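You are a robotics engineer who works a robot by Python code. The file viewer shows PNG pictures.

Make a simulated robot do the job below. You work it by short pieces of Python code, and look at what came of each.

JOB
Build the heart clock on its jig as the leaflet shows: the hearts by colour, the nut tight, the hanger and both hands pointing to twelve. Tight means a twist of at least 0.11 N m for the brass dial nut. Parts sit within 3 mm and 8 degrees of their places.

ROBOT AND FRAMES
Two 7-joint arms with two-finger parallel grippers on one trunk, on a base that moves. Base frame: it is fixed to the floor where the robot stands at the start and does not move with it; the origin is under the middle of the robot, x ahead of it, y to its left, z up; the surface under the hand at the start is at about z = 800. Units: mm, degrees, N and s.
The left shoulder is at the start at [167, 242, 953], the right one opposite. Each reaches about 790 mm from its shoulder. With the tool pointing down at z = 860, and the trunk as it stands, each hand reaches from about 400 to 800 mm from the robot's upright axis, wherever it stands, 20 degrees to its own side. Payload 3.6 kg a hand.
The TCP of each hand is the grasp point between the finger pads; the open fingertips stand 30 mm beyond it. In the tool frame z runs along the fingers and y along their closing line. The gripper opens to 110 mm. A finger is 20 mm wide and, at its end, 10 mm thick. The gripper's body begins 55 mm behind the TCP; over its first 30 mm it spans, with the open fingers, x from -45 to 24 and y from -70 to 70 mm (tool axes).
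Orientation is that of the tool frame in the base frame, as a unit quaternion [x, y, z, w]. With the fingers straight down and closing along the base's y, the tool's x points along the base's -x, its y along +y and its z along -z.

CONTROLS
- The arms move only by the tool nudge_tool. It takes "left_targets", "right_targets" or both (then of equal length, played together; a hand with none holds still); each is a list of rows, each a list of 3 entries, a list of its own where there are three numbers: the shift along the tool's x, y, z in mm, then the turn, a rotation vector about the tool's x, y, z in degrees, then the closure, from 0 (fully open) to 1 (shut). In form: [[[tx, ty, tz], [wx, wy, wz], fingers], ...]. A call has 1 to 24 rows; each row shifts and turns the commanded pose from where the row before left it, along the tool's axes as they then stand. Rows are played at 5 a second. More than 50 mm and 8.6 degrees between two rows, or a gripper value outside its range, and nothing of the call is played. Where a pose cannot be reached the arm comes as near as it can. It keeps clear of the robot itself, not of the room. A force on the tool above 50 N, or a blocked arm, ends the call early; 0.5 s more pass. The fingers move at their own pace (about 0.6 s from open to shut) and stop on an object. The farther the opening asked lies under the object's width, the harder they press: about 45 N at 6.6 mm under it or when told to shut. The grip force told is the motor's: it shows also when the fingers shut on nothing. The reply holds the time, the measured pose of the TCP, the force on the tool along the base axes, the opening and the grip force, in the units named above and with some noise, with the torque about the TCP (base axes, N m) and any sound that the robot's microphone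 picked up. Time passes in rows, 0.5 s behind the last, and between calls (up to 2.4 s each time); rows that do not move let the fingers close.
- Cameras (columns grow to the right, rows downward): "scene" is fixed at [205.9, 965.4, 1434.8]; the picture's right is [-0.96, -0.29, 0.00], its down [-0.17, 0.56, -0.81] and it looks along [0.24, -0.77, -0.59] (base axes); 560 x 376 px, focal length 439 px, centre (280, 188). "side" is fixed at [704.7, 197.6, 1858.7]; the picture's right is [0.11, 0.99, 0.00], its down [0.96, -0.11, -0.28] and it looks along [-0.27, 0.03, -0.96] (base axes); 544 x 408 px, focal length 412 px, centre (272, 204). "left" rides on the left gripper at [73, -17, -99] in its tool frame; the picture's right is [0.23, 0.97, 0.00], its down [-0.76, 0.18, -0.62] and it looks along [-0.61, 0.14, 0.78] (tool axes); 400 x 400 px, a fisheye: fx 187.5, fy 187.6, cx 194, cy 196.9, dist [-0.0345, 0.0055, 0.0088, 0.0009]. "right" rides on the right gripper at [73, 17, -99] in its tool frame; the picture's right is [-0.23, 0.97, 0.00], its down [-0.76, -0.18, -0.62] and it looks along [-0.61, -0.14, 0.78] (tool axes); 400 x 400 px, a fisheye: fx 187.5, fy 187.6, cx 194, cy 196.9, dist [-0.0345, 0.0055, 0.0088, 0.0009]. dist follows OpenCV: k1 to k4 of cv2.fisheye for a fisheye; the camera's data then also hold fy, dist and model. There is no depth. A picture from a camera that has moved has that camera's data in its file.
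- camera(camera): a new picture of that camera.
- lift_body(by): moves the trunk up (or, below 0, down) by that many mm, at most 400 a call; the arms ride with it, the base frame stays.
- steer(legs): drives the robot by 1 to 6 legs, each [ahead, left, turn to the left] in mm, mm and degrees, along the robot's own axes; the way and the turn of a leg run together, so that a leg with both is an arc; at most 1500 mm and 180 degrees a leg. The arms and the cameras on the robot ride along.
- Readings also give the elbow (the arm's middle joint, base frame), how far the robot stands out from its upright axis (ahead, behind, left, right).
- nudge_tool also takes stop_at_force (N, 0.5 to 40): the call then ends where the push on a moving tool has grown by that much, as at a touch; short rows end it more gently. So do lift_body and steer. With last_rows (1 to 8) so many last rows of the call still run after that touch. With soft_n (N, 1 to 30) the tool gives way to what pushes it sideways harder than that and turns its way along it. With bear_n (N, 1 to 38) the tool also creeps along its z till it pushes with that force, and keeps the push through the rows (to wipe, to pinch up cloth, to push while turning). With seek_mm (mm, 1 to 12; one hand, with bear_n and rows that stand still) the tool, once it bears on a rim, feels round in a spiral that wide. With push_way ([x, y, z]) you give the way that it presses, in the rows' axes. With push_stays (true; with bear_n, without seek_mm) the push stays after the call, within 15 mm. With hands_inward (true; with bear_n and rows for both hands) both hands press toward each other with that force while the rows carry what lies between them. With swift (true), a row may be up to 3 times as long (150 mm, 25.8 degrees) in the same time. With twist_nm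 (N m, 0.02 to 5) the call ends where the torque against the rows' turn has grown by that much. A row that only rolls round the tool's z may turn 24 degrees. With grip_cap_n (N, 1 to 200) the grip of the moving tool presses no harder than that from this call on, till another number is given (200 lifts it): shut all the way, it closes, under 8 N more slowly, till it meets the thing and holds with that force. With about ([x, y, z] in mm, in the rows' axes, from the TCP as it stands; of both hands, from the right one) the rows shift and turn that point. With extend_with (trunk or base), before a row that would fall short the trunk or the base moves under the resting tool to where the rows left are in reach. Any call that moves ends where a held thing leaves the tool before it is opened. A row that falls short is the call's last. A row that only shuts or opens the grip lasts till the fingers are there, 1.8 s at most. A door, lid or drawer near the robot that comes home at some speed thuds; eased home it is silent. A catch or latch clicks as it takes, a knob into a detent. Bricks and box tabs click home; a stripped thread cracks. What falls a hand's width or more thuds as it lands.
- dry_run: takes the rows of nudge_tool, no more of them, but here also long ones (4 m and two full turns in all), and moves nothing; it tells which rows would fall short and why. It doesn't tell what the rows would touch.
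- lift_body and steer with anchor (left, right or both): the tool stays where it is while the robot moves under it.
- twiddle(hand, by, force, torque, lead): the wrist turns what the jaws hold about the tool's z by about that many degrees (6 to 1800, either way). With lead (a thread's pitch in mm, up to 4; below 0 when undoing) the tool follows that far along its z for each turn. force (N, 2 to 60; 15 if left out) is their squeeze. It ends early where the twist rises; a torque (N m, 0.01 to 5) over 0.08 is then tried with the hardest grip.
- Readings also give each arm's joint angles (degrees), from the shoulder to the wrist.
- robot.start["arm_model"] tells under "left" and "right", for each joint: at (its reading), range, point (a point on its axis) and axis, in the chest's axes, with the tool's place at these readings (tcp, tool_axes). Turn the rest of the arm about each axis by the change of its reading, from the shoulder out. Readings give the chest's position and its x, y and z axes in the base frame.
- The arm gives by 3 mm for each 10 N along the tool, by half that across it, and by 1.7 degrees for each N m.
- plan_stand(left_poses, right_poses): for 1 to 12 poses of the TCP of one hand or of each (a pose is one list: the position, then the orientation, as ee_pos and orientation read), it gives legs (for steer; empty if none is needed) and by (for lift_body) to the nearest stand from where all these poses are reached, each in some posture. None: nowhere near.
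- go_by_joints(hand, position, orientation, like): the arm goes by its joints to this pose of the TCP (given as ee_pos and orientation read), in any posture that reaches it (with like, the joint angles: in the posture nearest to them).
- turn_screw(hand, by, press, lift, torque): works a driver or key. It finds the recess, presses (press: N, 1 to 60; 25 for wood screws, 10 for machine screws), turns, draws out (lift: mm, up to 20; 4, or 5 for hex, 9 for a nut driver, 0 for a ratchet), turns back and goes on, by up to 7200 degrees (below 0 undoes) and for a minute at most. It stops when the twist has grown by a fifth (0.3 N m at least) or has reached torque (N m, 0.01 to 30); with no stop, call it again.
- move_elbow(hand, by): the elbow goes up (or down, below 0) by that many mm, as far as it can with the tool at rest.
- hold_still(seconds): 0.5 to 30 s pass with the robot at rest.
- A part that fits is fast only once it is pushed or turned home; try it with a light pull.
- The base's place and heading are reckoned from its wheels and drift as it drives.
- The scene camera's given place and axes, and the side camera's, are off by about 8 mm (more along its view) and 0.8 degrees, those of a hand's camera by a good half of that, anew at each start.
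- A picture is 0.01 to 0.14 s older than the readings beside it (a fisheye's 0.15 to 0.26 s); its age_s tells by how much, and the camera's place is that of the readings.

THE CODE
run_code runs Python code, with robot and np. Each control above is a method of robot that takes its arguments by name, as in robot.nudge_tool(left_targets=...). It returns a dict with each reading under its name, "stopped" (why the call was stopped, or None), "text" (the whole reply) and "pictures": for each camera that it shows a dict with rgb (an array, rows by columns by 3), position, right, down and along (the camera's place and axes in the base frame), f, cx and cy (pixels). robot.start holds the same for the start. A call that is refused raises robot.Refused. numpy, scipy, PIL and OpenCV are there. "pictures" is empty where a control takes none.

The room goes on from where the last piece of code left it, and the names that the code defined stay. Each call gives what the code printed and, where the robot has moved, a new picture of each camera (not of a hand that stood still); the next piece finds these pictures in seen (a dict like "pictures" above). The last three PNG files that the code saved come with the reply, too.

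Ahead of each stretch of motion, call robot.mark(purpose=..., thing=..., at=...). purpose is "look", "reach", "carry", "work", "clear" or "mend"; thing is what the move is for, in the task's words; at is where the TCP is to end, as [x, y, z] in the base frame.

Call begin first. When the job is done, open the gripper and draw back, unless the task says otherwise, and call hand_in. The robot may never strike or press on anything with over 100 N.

Request:
begin()

```text
The code runs in /workdir/runs/start0.
time_s: 0.0
left_ee_pos: [335.1, 480.5, 1117.3]
left_orientation: [0.0, 1.0, 0.001, 0.001]
left_force: [-0.1, -0.5, -0.3]
left_ft_torque: [0.03, 0.0, -0.01]
left_grip_width: 109.9
left_grip_force: 0.1
left_joint angles: [157.2, -7.2, 62.6, 92.1, -18.7, 148.3, 13.5]
left_elbow: [386.8, 227.8, 1175.4]
right_ee_pos: [410.6, 28.1, 1124.8]
right_orientation: [-0.001, 1.0, 0.0, 0.0]
right_force: [0.2, 0.2, 0.0]
right_ft_torque: [-0.02, -0.01, 0.0]
right_grip_width: 109.8
right_grip_force: 0.1
right_joint angles: [168.8, 3.7, -87.4, 74.1, -89.0, 137.0, -151.4]
right_elbow: [349.3, -234.3, 1210.7]
trunk travel left (down, up): [-75.0, 688.0]
robot x, y, heading: [-1.5, -2.2, -0.1]
stands out: [467.0, 271.0, 551.0, 303.0]
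chest position: [149.0, 0.5, 961.7]
chest axes: [[0.9107, -0.0001, -0.4131], [0.0, 1.0, -0.0001], [0.4131, 0.0001, 0.9107]]
at 0 s; pictures: scene, right, left, side
```

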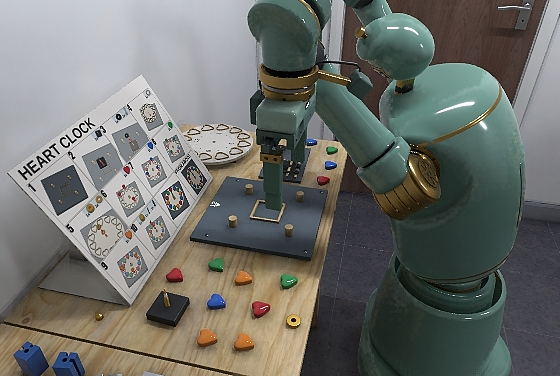

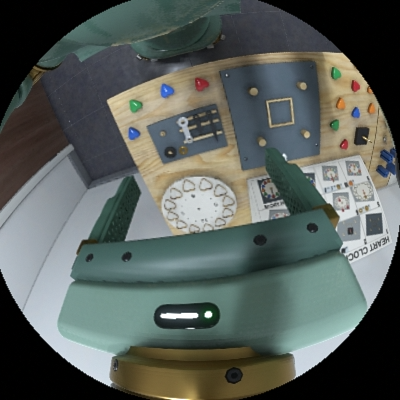

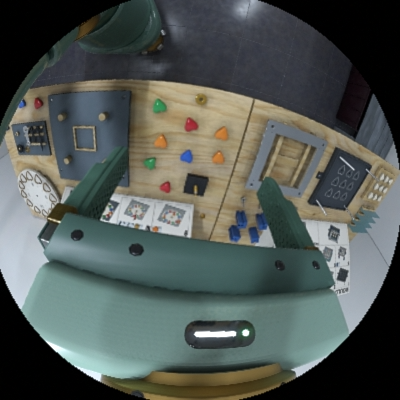

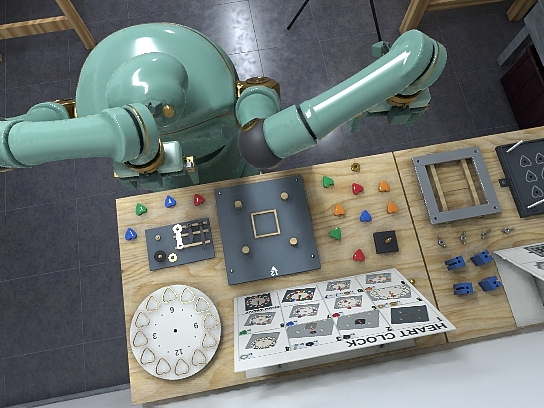

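```python
import numpy as np, cv2, os
from PIL import Image
print(os.getcwd())
print(robot.start.keys())
P=robot.start['pictures']
for k,v in P.items():
    print(k,{a:(b if a!='rgb' else b.shape) for a,b in v.items()})
def crop(p,box,s,name):
    im=Image.fromarray(p['rgb'] if isinstance(p,dict) else p).crop(box)
    im=im.resize((int(im.width*s),int(im.height*s)),Image.LANCZOS); im.save(name); return im
crop(P['scene'],(0,60,230,320),5,'a.png')
crop(P['side'],(225,255,465,385),5,'b.png').rotate(180).save('b.png')
crop(P['side'],(105,145,435,395),4,'c.png')
print(robot.start['arm_model'])
```

```text
/workdir/runs/start0
dict_keys(['stopped', 'text', 'time_s', 'left_ee_pos', 'left_orientation', 'left_force', 'left_ft_torque', 'left_grip_width', 'left_grip_force', 'left_joint angles', 'left_elbow', 'right_ee_pos', 'right_orientation', 'right_force', 'right_ft_torque', 'right_grip_width', 'right_grip_force', 'right_joint angles', 'right_elbow', 'trunk travel left (down, up)', 'robot x, y, heading', 'stands out', 'chest position', 'chest axes', 'pictures', 'arm_model'])
scene {'position': array([ 205.9,  965.4, 1434.8]), 'right': array([-0.9569, -0.2906,  0.    ]), 'down': array([-0.1708,  0.5625, -0.809 ]), 'along': array([ 0.2351, -0.7741, -0.5879]), 'f': 438.7, 'cx': 280.0, 'cy': 188.0, 'age_s': 0.114, 'rgb': (376, 560, 3)}
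right {'position': array([ 337.9,   45.3, 1225.8]), 'right': array([ 2.257e-01,  9.742e-01, -1.000e-04]), 'down': array([ 0.7625, -0.1766,  0.6224]), 'along': array([ 0.6063, -0.1405, -0.7827]), 'f': 187.5, 'cx': 194.0, 'cy': 196.9, 'fy': 187.6, 'dist': array([-0.0345,  0.0055,  0.0088,  0.0009]), 'model': 'fisheye', 'age_s': 0.182, 'rgb': (400, 400, 3)}
left {'position': array([ 263.1,  463.7, 1216.2]), 'right': array([-0.2279,  0.9737,  0.0011]), 'down': array([0.7608, 0.1773, 0.6243]), 'along': array([ 0.6077,  0.1431, -0.7812]), 'f': 187.5, 'cx': 194.0, 'cy': 196.9, 'fy': 187.6, 'dist': array([-0.0345,  0.0055,  0.0088,  0.0009]), 'model': 'fisheye', 'age_s': 0.179, 'rgb': (400, 400, 3)}
side {'position': array([ 704.7,  197.6, 1858.7]), 'right': array([0.1119, 0.9937, 0.    ]), 'down': array([ 0.9554, -0.1076, -0.2752]), 'along': array([-0.2734,  0.0308, -0.9614]), 'f': 411.7, 'cx': 272.0, 'cy': 204.0, 'age_s': 0.124, 'rgb': (408, 544, 3)}
{'left': {'at': [157.15, -7.22, 62.59, 92.08, -18.66, 148.27, 13.49], 'range': [[-66.0, 170.0], [-23.0, 147.0], [-147.0, 147.0], [2.0, 144.0], [-164.0, 164.0], [-164.0, 164.0], [-172.0, 172.0]], 'point': [[19.2, 173.6, 0.1], [19.2, 241.6, 0.1], [55.2, 229.8, 85.7], [128.1, 228.0, 293.6], [102.5, 306.8, 343.4], [25.1, 480.0, 392.0], [47.9, 480.1, 341.9]], 'axis': [[0.0001, -1.0, -0.0001], [-0.9218, -0.0001, 0.3876], [-0.3845, 0.1258, -0.9145], [-0.8408, -0.4568, 0.2907], [0.3949, -0.8846, -0.2481], [-0.3897, -0.8432, 0.3704], [-0.4142, -0.002, 0.9102]], 'slides': [False, False, False, False, False, False, False], 'tcp': [103.8, 480.4, 219.1], 'tool_axes': [[-0.9102, -0.0009, -0.4142], [-0.0016, 1.0, 0.0014], [0.4142, 0.002, -0.9102]]}, 'right': {'at': [168.78, 3.65, -87.41, 74.06, -89.05, 136.97, -151.4], 'range': [[-66.0, 170.0],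 [-23.0, 147.0], [-147.0, 147.0], [2.0, 144.0], [-164.0, 164.0], [-164.0, 164.0], [-172.0, 172.0]], 'point': [[19.2, -173.8, 0.0], [19.2, -241.8, 0.0], [37.4, -247.8, 91.7], [78.7, -232.7, 307.6], [86.4, -155.7, 365.5], [90.8, 28.6, 431.6], [113.5, 28.6, 381.5]], 'axis': [[0.0001, -1.0, -0.0001], [0.981, 0.0001, -0.194], [0.1936, -0.0638, 0.979], [-0.9806, -0.0452, 0.1909], [0.0224, 0.9411, 0.3375], [-0.1717, 0.7602, -0.6265], [0.4125, 0.0003, -0.911]], 'slides': [False, False, False, False, False, False, False], 'tcp': [169.2, 28.6, 258.5], 'tool_axes': [[-0.911, -0.0004, -0.4125], [-0.0005, 1.0, 0.0001], [0.4125, 0.0003, -0.911]]}}
at 0 s; pictures: a.png, b.png, c.png
```

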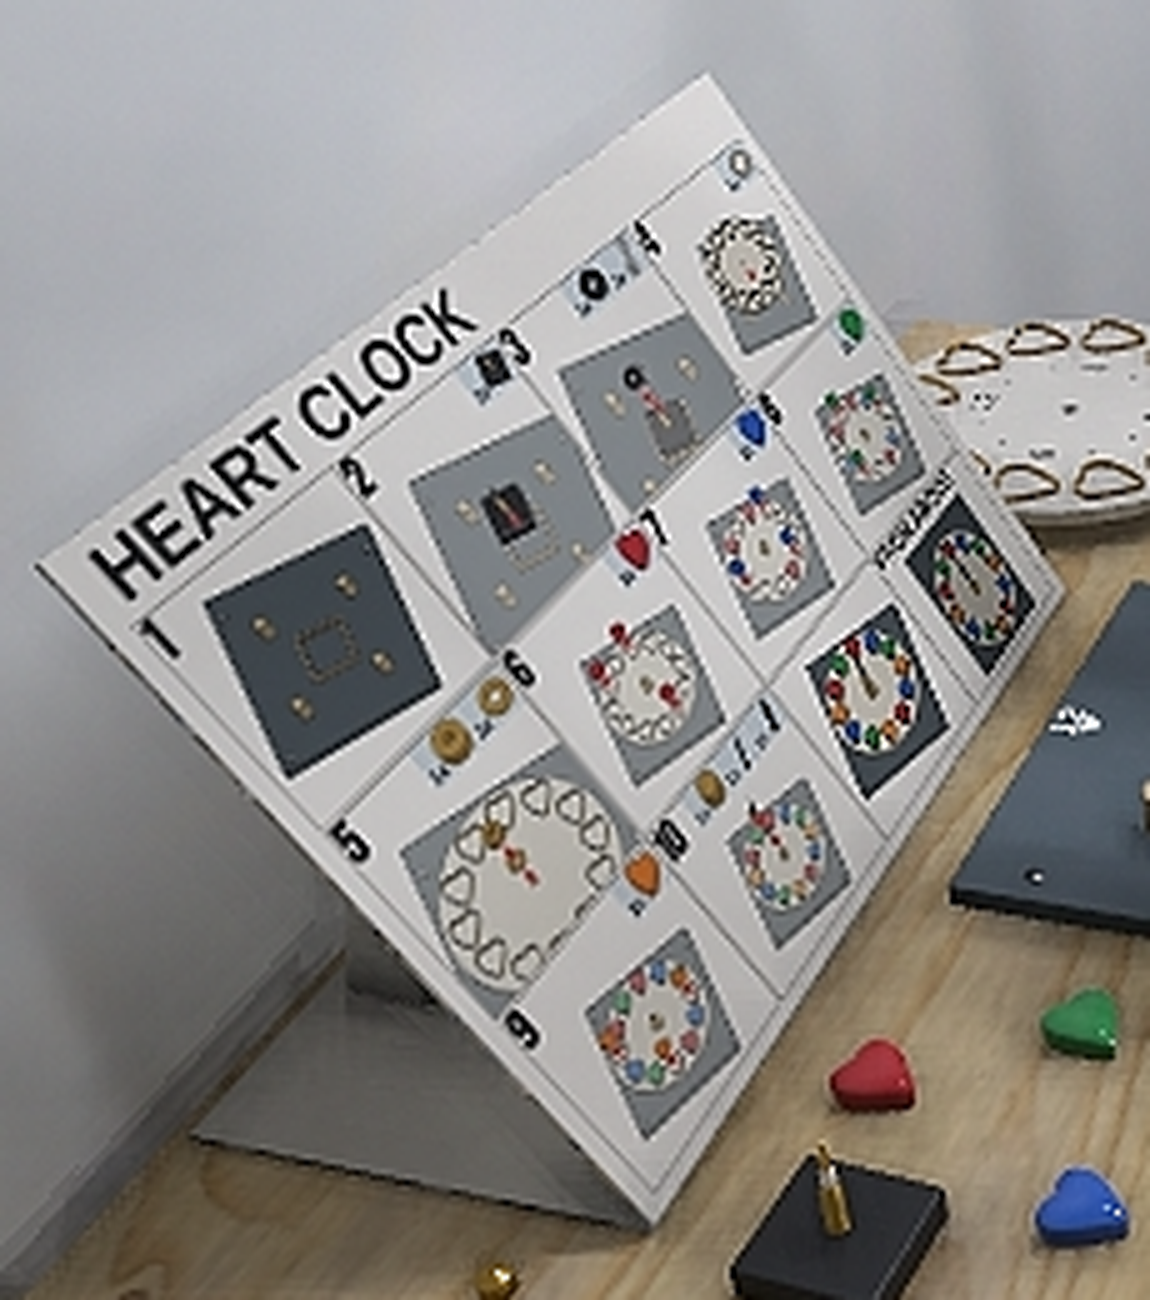

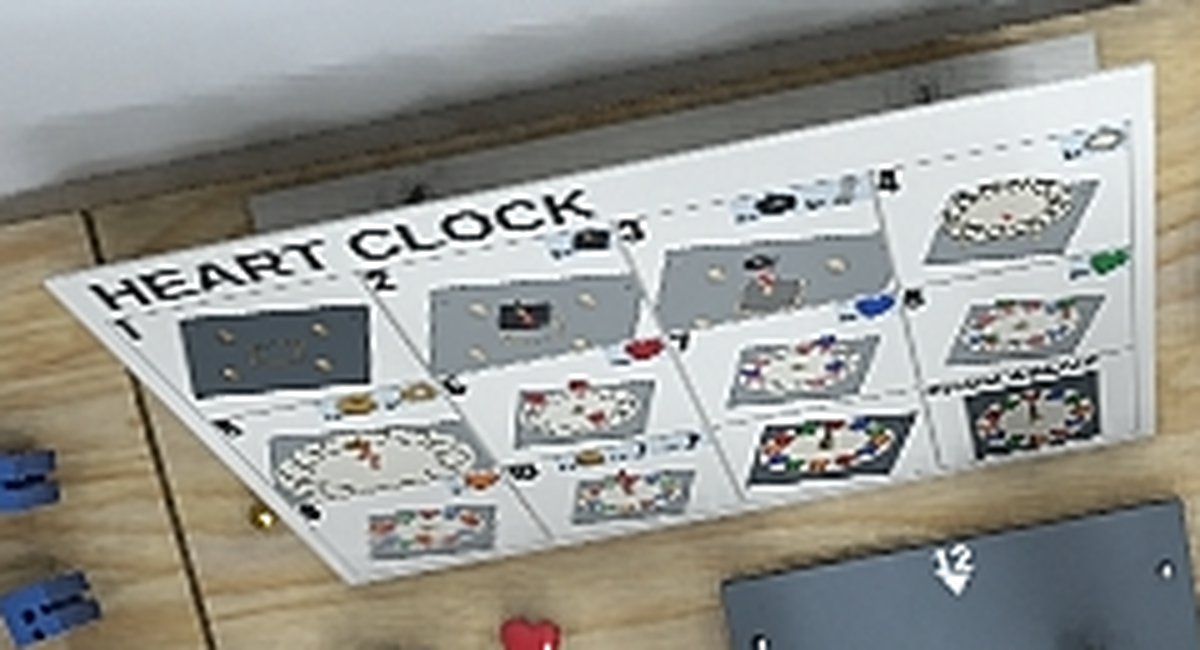

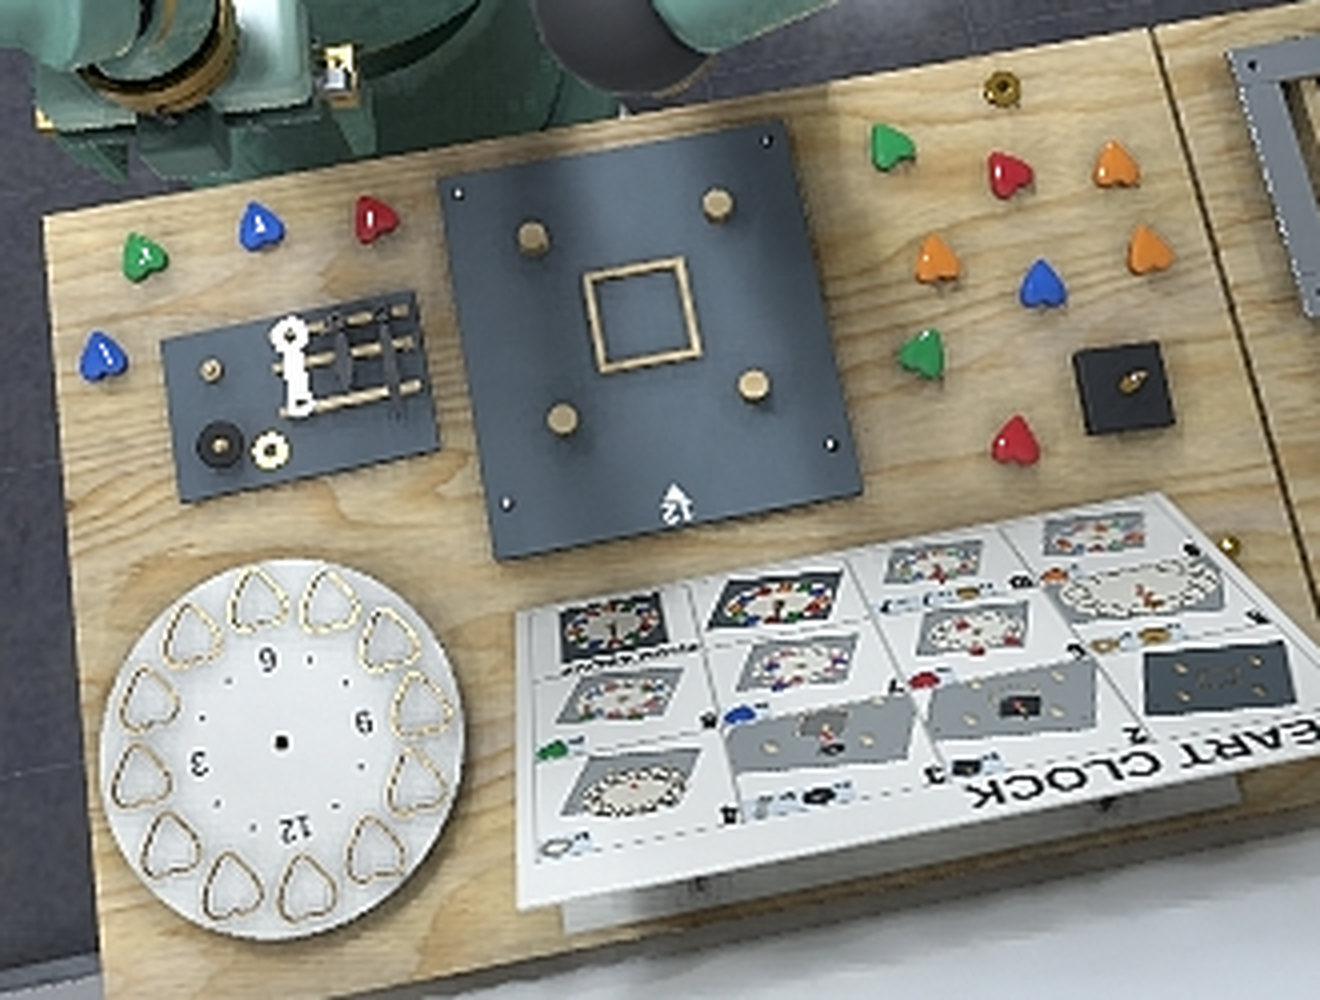

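```python
def grab(cam,n=8):
    ims=[]
    for i in range(n):
        r=robot.camera(camera=cam); p=r['pictures'][cam]; ims.append(p['rgb'].astype(np.float32))
    q=dict(p); q['rgb']=np.clip(np.mean(ims,0)+.5,0,255).astype(np.uint8); q['f32']=np.mean(ims,0); q['sd']=np.std(ims,0).mean(); q['t']=r.get('time_s')
    return q
S0={c:grab(c,10) for c in ['scene','side','left','right']}
for c in S0: print(c,S0[c]['sd'],S0[c]['t'])
def rect(p,quad,w,h,name=None):
    H=cv2.getPerspectiveTransform(np.float32([[0,0],[w,0],[w,h],[0,h]]),np.float32(quad))
    o=cv2.warpPerspective(p['rgb'],H,(w,h),flags=cv2.INTER_LANCZOS4|cv2.WARP_INVERSE_MAP)
    if name: Image.fromarray(o).save(name)
    return o
q=np.array([[37,566],[708,72],[1064,590],[655,1225]])/5+[0,60]-0.5
rect(S0['scene'],q,1600,1150,'a.png')
crop(S0['right'],(100,50,380,260),5,'b.png')
crop(S0['left'],(0,70,280,260),5,'c.png')
```

```text
scene 0.7081936 None
side 0.7175363 None
left 3.5481355 None
right 3.6393354 None
at 0 s; pictures: a.png, b.png, c.png
```

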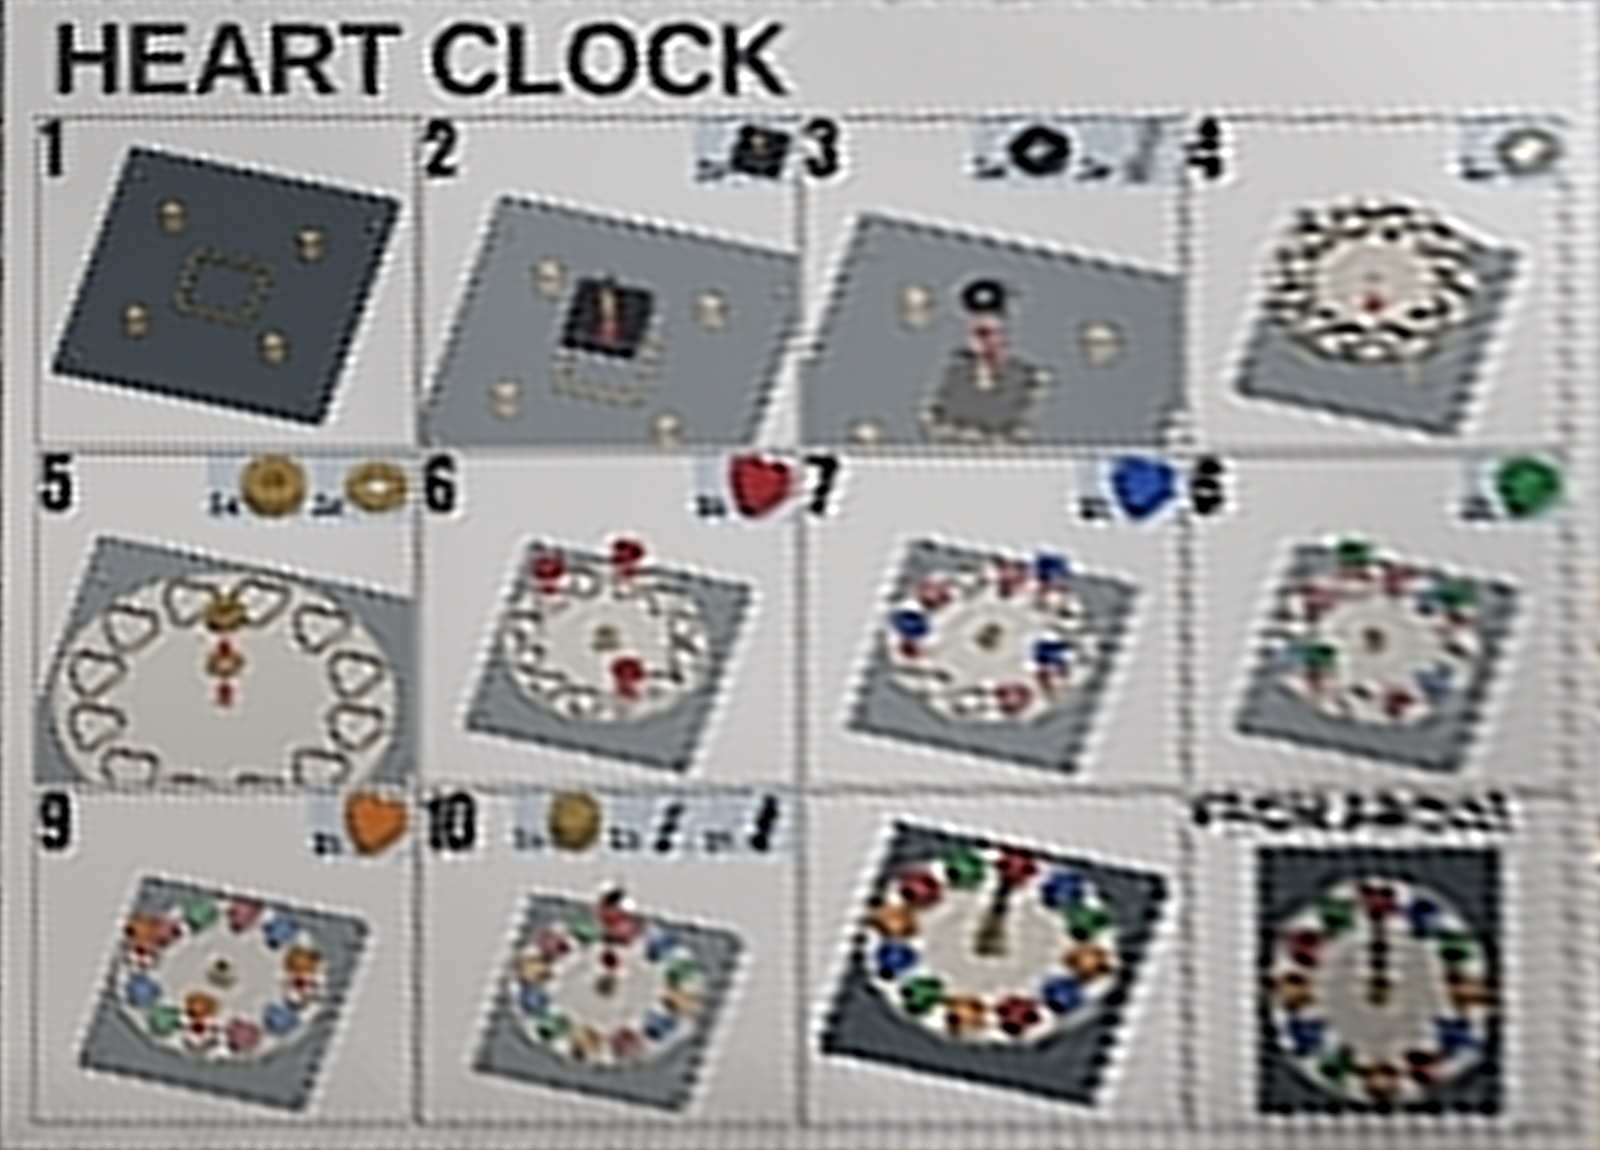

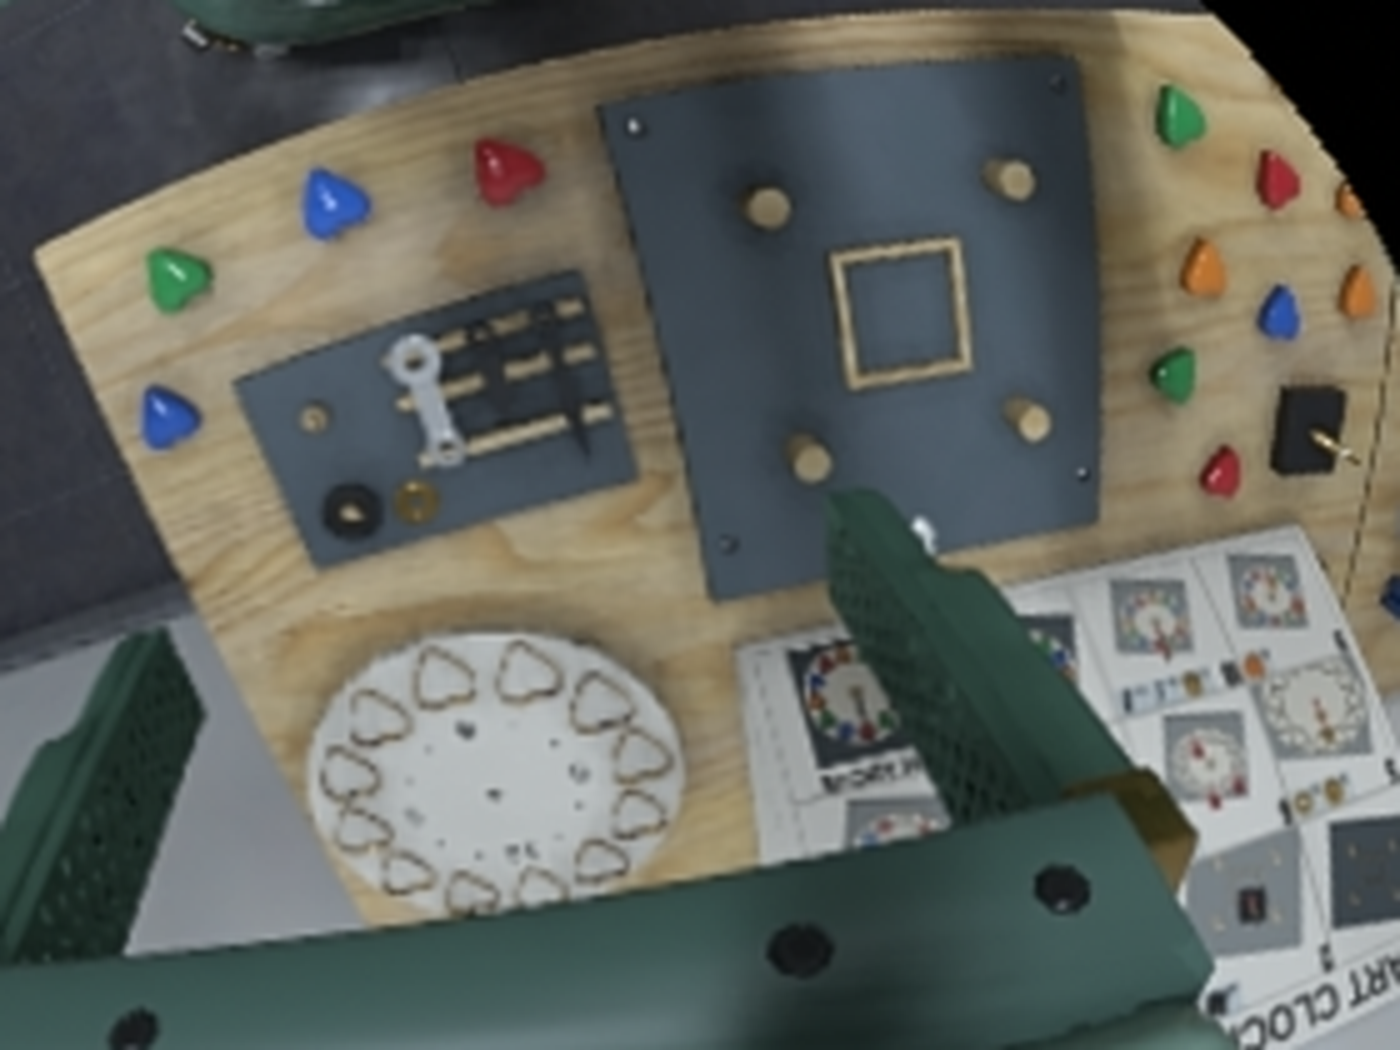

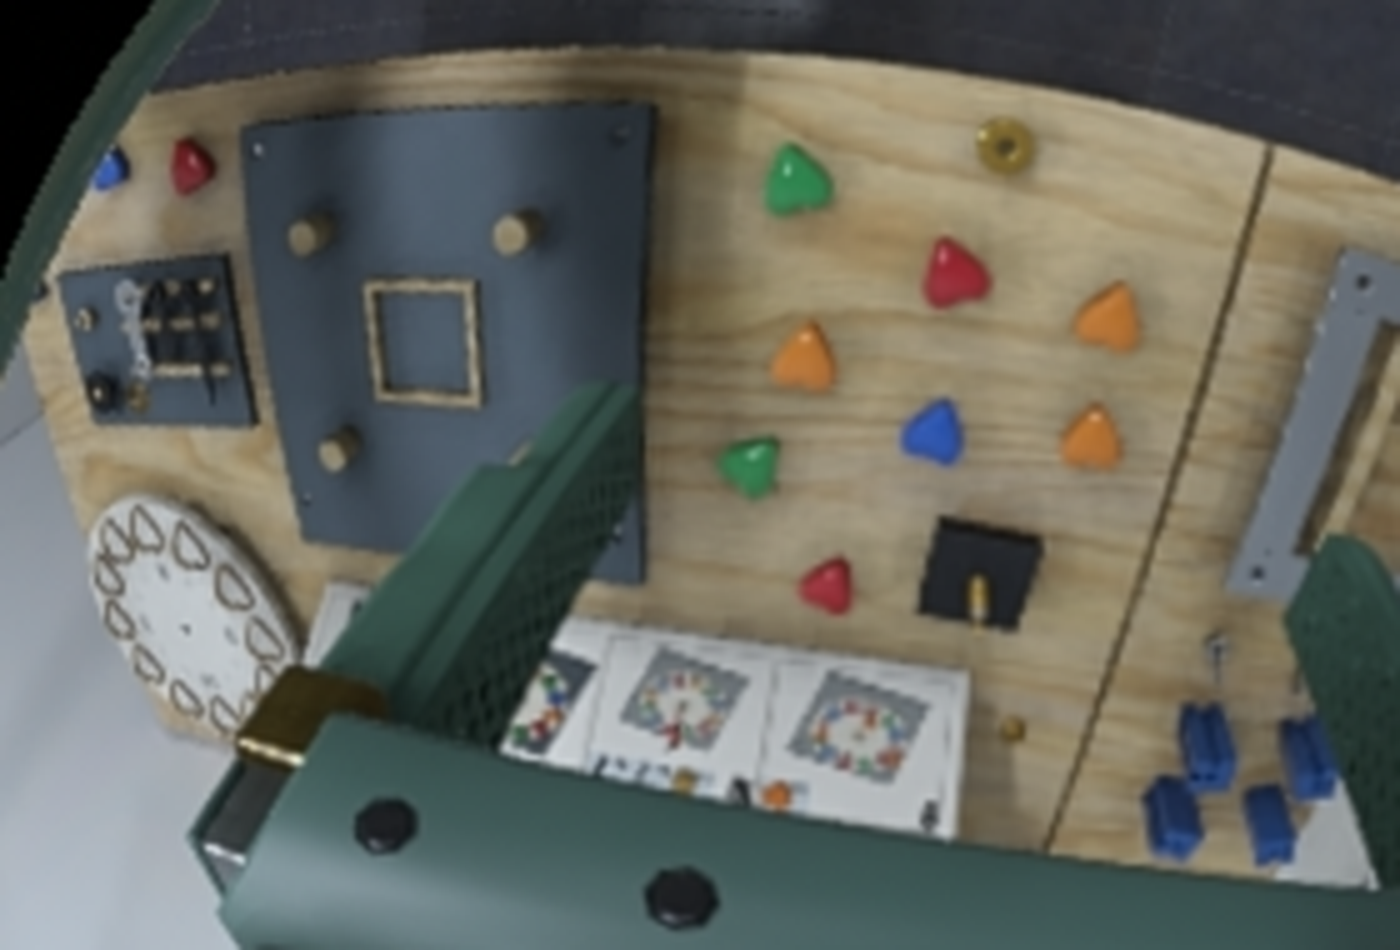

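```python
from scipy.spatial.transform import Rotation as Rot
from scipy.optimize import least_squares
from PIL import ImageDraw
def camR(p):
    M=np.array([p['right'],p['down'],p['along']],float).T
    u,s,vt=np.linalg.svd(M); return u@vt
def proj(p,X):
    X=np.asarray(X,float); c=(X-p['position'])@camR(p)
    if p.get('model')=='fisheye':
        r=np.hypot(c[...,0],c[...,1]); th=np.arctan2(r,c[...,2]); k=p['dist']
        td=th*(1+k[0]*th**2+k[1]*th**4+k[2]*th**6+k[3]*th**8); s=td/np.maximum(r,1e-9)
        return np.stack([p['f']*c[...,0]*s+p['cx'],p['fy']*c[...,1]*s+p['cy']],-1)
    return np.stack([p['f']*c[...,0]/c[...,2]+p['cx'],p['f']*c[...,1]/c[...,2]+p['cy']],-1)
def ray(p,uv):
    uv=np.asarray(uv,float); x=(uv[...,0]-p['cx'])/p['f']; y=(uv[...,1]-p['cy'])/p.get('fy',p['f'])
    if p.get('model')=='fisheye':
        td=np.hypot(x,y); th=td.copy(); k=p['dist']
        for i in range(12):
            th=th-(th*(1+k[0]*th**2+k[1]*th**4+k[2]*th**6+k[3]*th**8)-td)/(1+3*k[0]*th**2+5*k[1]*th**4+7*k[2]*th**6+9*k[3]*th**8)
        s=np.sin(th)/np.maximum(td,1e-9); d=np.stack([x*s,y*s,np.cos(th)],-1)
    else:
        d=np.stack([x,y,np.ones_like(x)],-1); d/=np.linalg.norm(d,axis=-1,keepdims=True)
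    return d@camR(p).T
def onz(p,uv,z):
    d=ray(p,uv); t=(z-p['position'][2])/d[...,2]; return p['position']+d*t[...,None]
def tri(obs):
    A=np.zeros((3,3));b=np.zeros(3)
    for p,uv in obs:
        d=ray(p,uv);M=np.eye(3)-np.outer(d,d);A+=M;b+=M@p['position']
    X=np.linalg.solve(A,b); return X,[np.round(proj(p,X)-uv,1) for p,uv in obs]
def ortho(p,c,half,z,s,name=None,grid=10,marks=[],lab=True):
    # top view: up = +x, left = +y ; s px per mm
    hx,hy=(half,half) if np.isscalar(half) else half
    H=int(2*hx*s);W=int(2*hy*s)
    xs=c[0]+hx-(np.arange(H)+.5)/s; ys=c[1]+hy-(np.arange(W)+.5)/s
    X=np.stack(np.broadcast_arrays(xs[:,None],ys[None,:],np.float64(z)),-1)
    uv=proj(p,X).astype(np.float32)
    o=cv2.remap(p['rgb'],uv[...,0]+PO,uv[...,1]+PO,cv2.INTER_CUBIC)
    im=Image.fromarray(o)
    if grid or marks:
        d=ImageDraw.Draw(im,'RGBA')
        if grid:
            for x in np.arange(np.ceil((c[0]-hx)/grid)*grid,c[0]+hx,grid):
                r=(c[0]+hx-x)*s; d.line([0,r,W,r],fill=(0,255,255,60))
                if lab: d.text((2,r-10),'%d'%x,fill=(255,255,0,255))
            for y in np.arange(np.ceil((c[1]-hy)/grid)*grid,c[1]+hy,grid):
                r=(c[1]+hy-y)*s; d.line([r,0,r,H],fill=(0,255,255,60))
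                if lab: d.text((r+2,2),'%d'%y,fill=(255,255,0,255))
        for m in marks:
            m=np.atleast_2d(m); pts=[((c[1]+hy-a[1])*s,(c[0]+hx-a[0])*s) for a in m]
            if len(pts)==1:
                u,v=pts[0]; d.line([u-6,v,u+6,v],fill=(255,0,255,255)); d.line([u,v-6,u,v+6],fill=(255,0,255,255))
            else: d.line(pts,fill=(255,0,255,200))
    if name: im.save(name)
    return im
PO=0.0
ortho(S0['side'],(540,150),(300,430),800,1.8,'a.png',50)
ortho(S0['right'],(540,150),(300,430),800,1.8,'b.png',50)
ortho(S0['left'],(540,150),(300,430),800,1.8,'c.png',50)
```

```text
at 0 s; pictures: a.png, b.png, c.png
```

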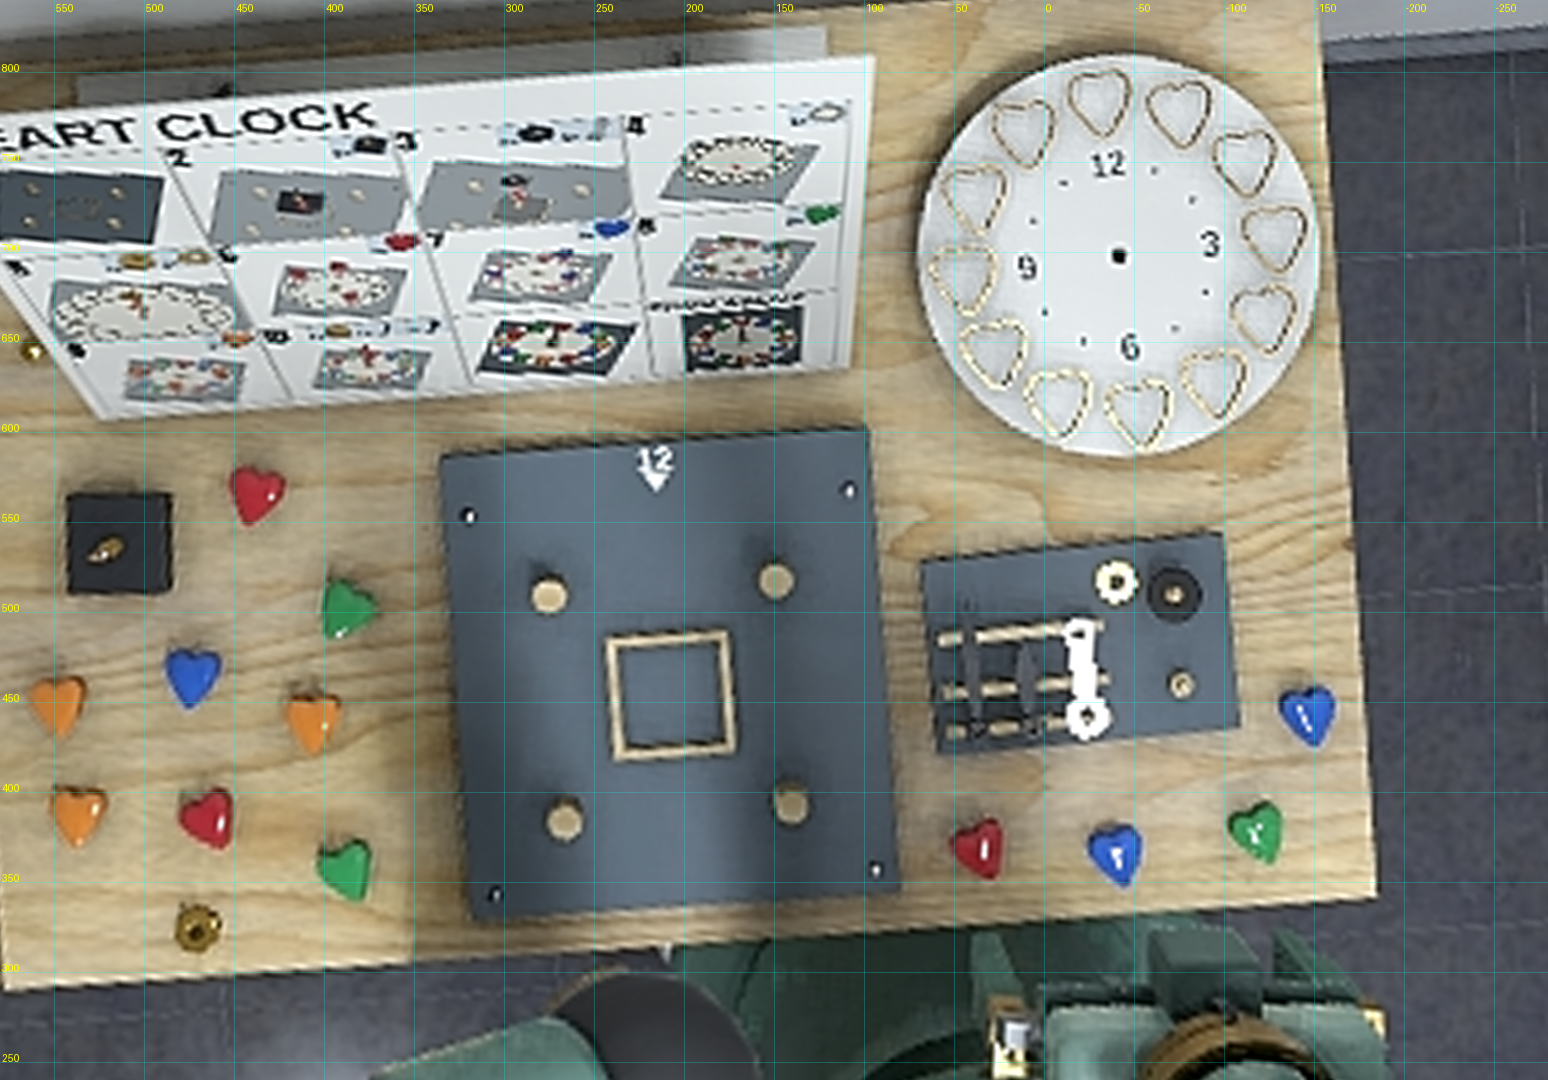

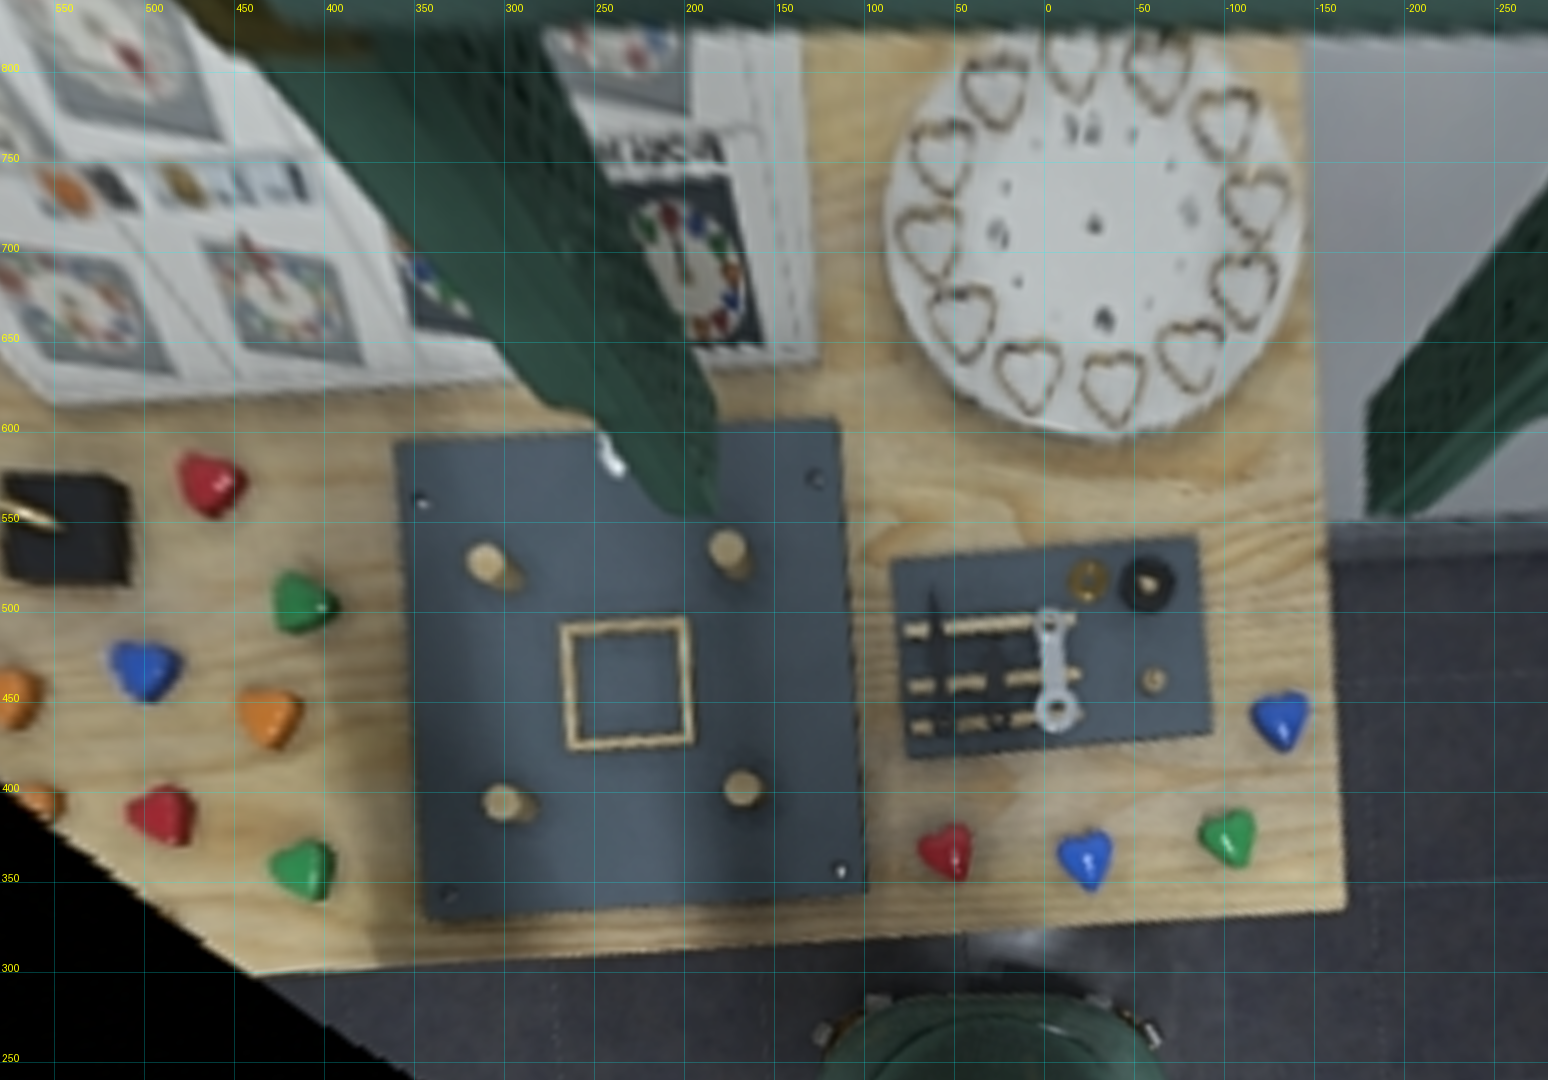

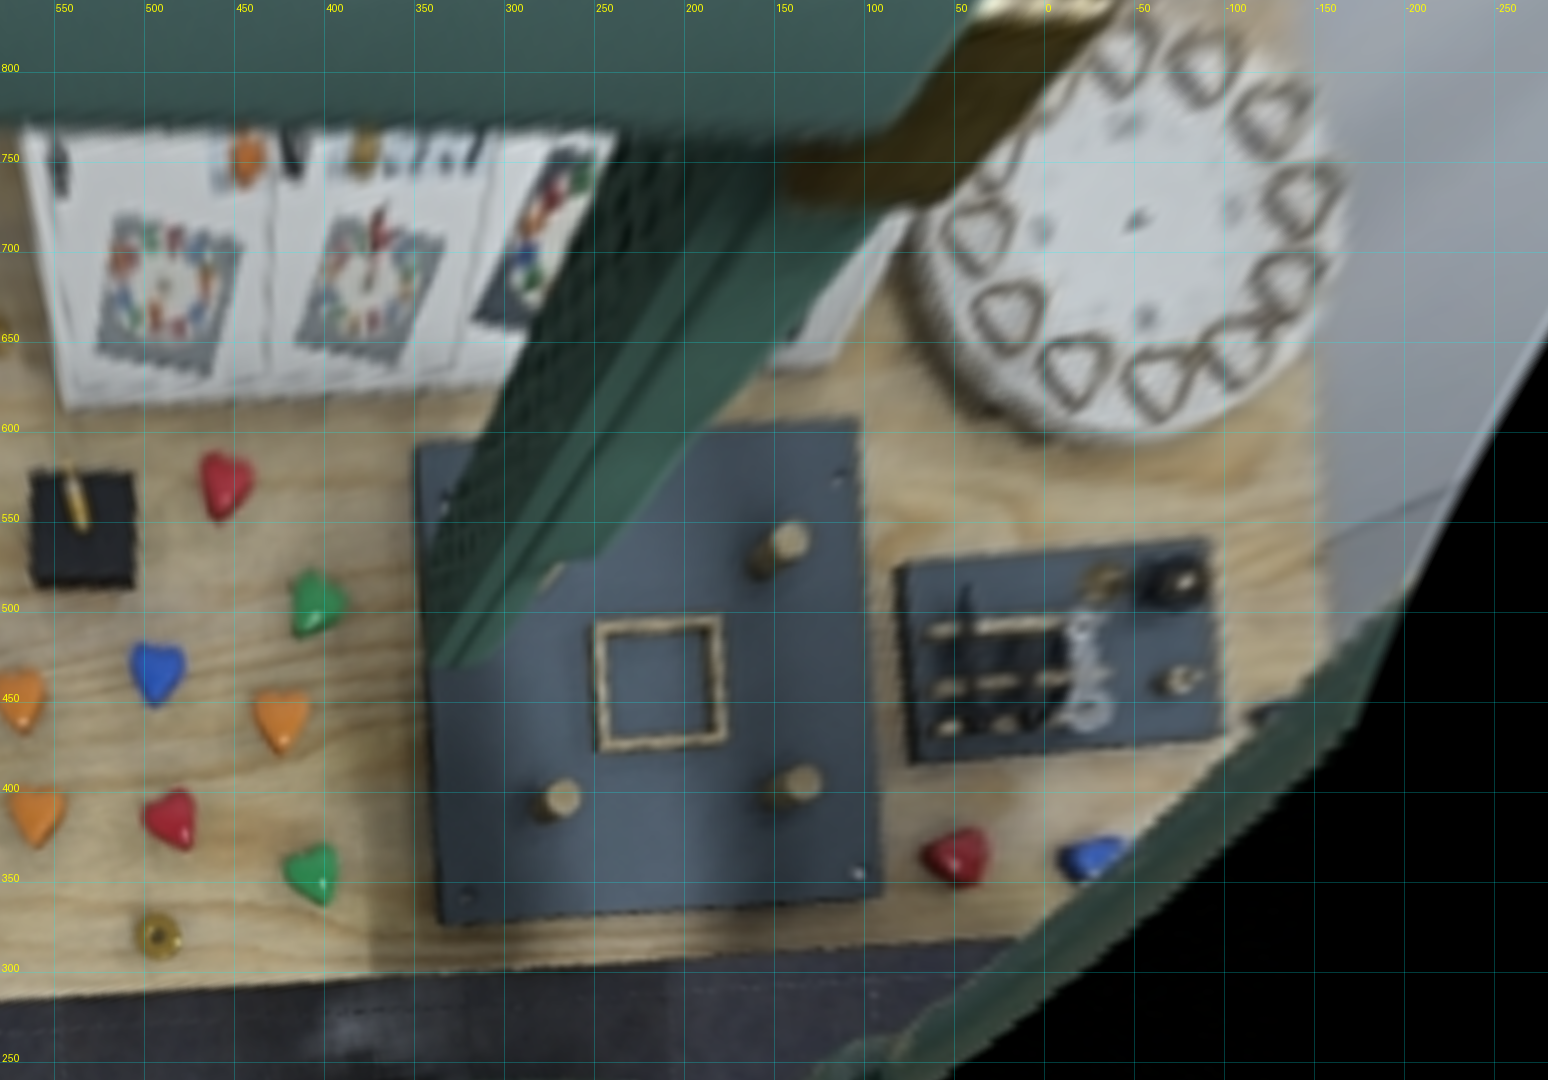

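```python
crop(S0['scene'],(80,240,320,365),6.5,'a.png')
crop(S0['scene'],(170,110,350,265),8,'b.png')
crop(S0['side'],(135,205,225,280),14,'c.png').rotate(180).save('c.png')
```

```text
at 0 s; pictures: a.png, b.png, c.png
```

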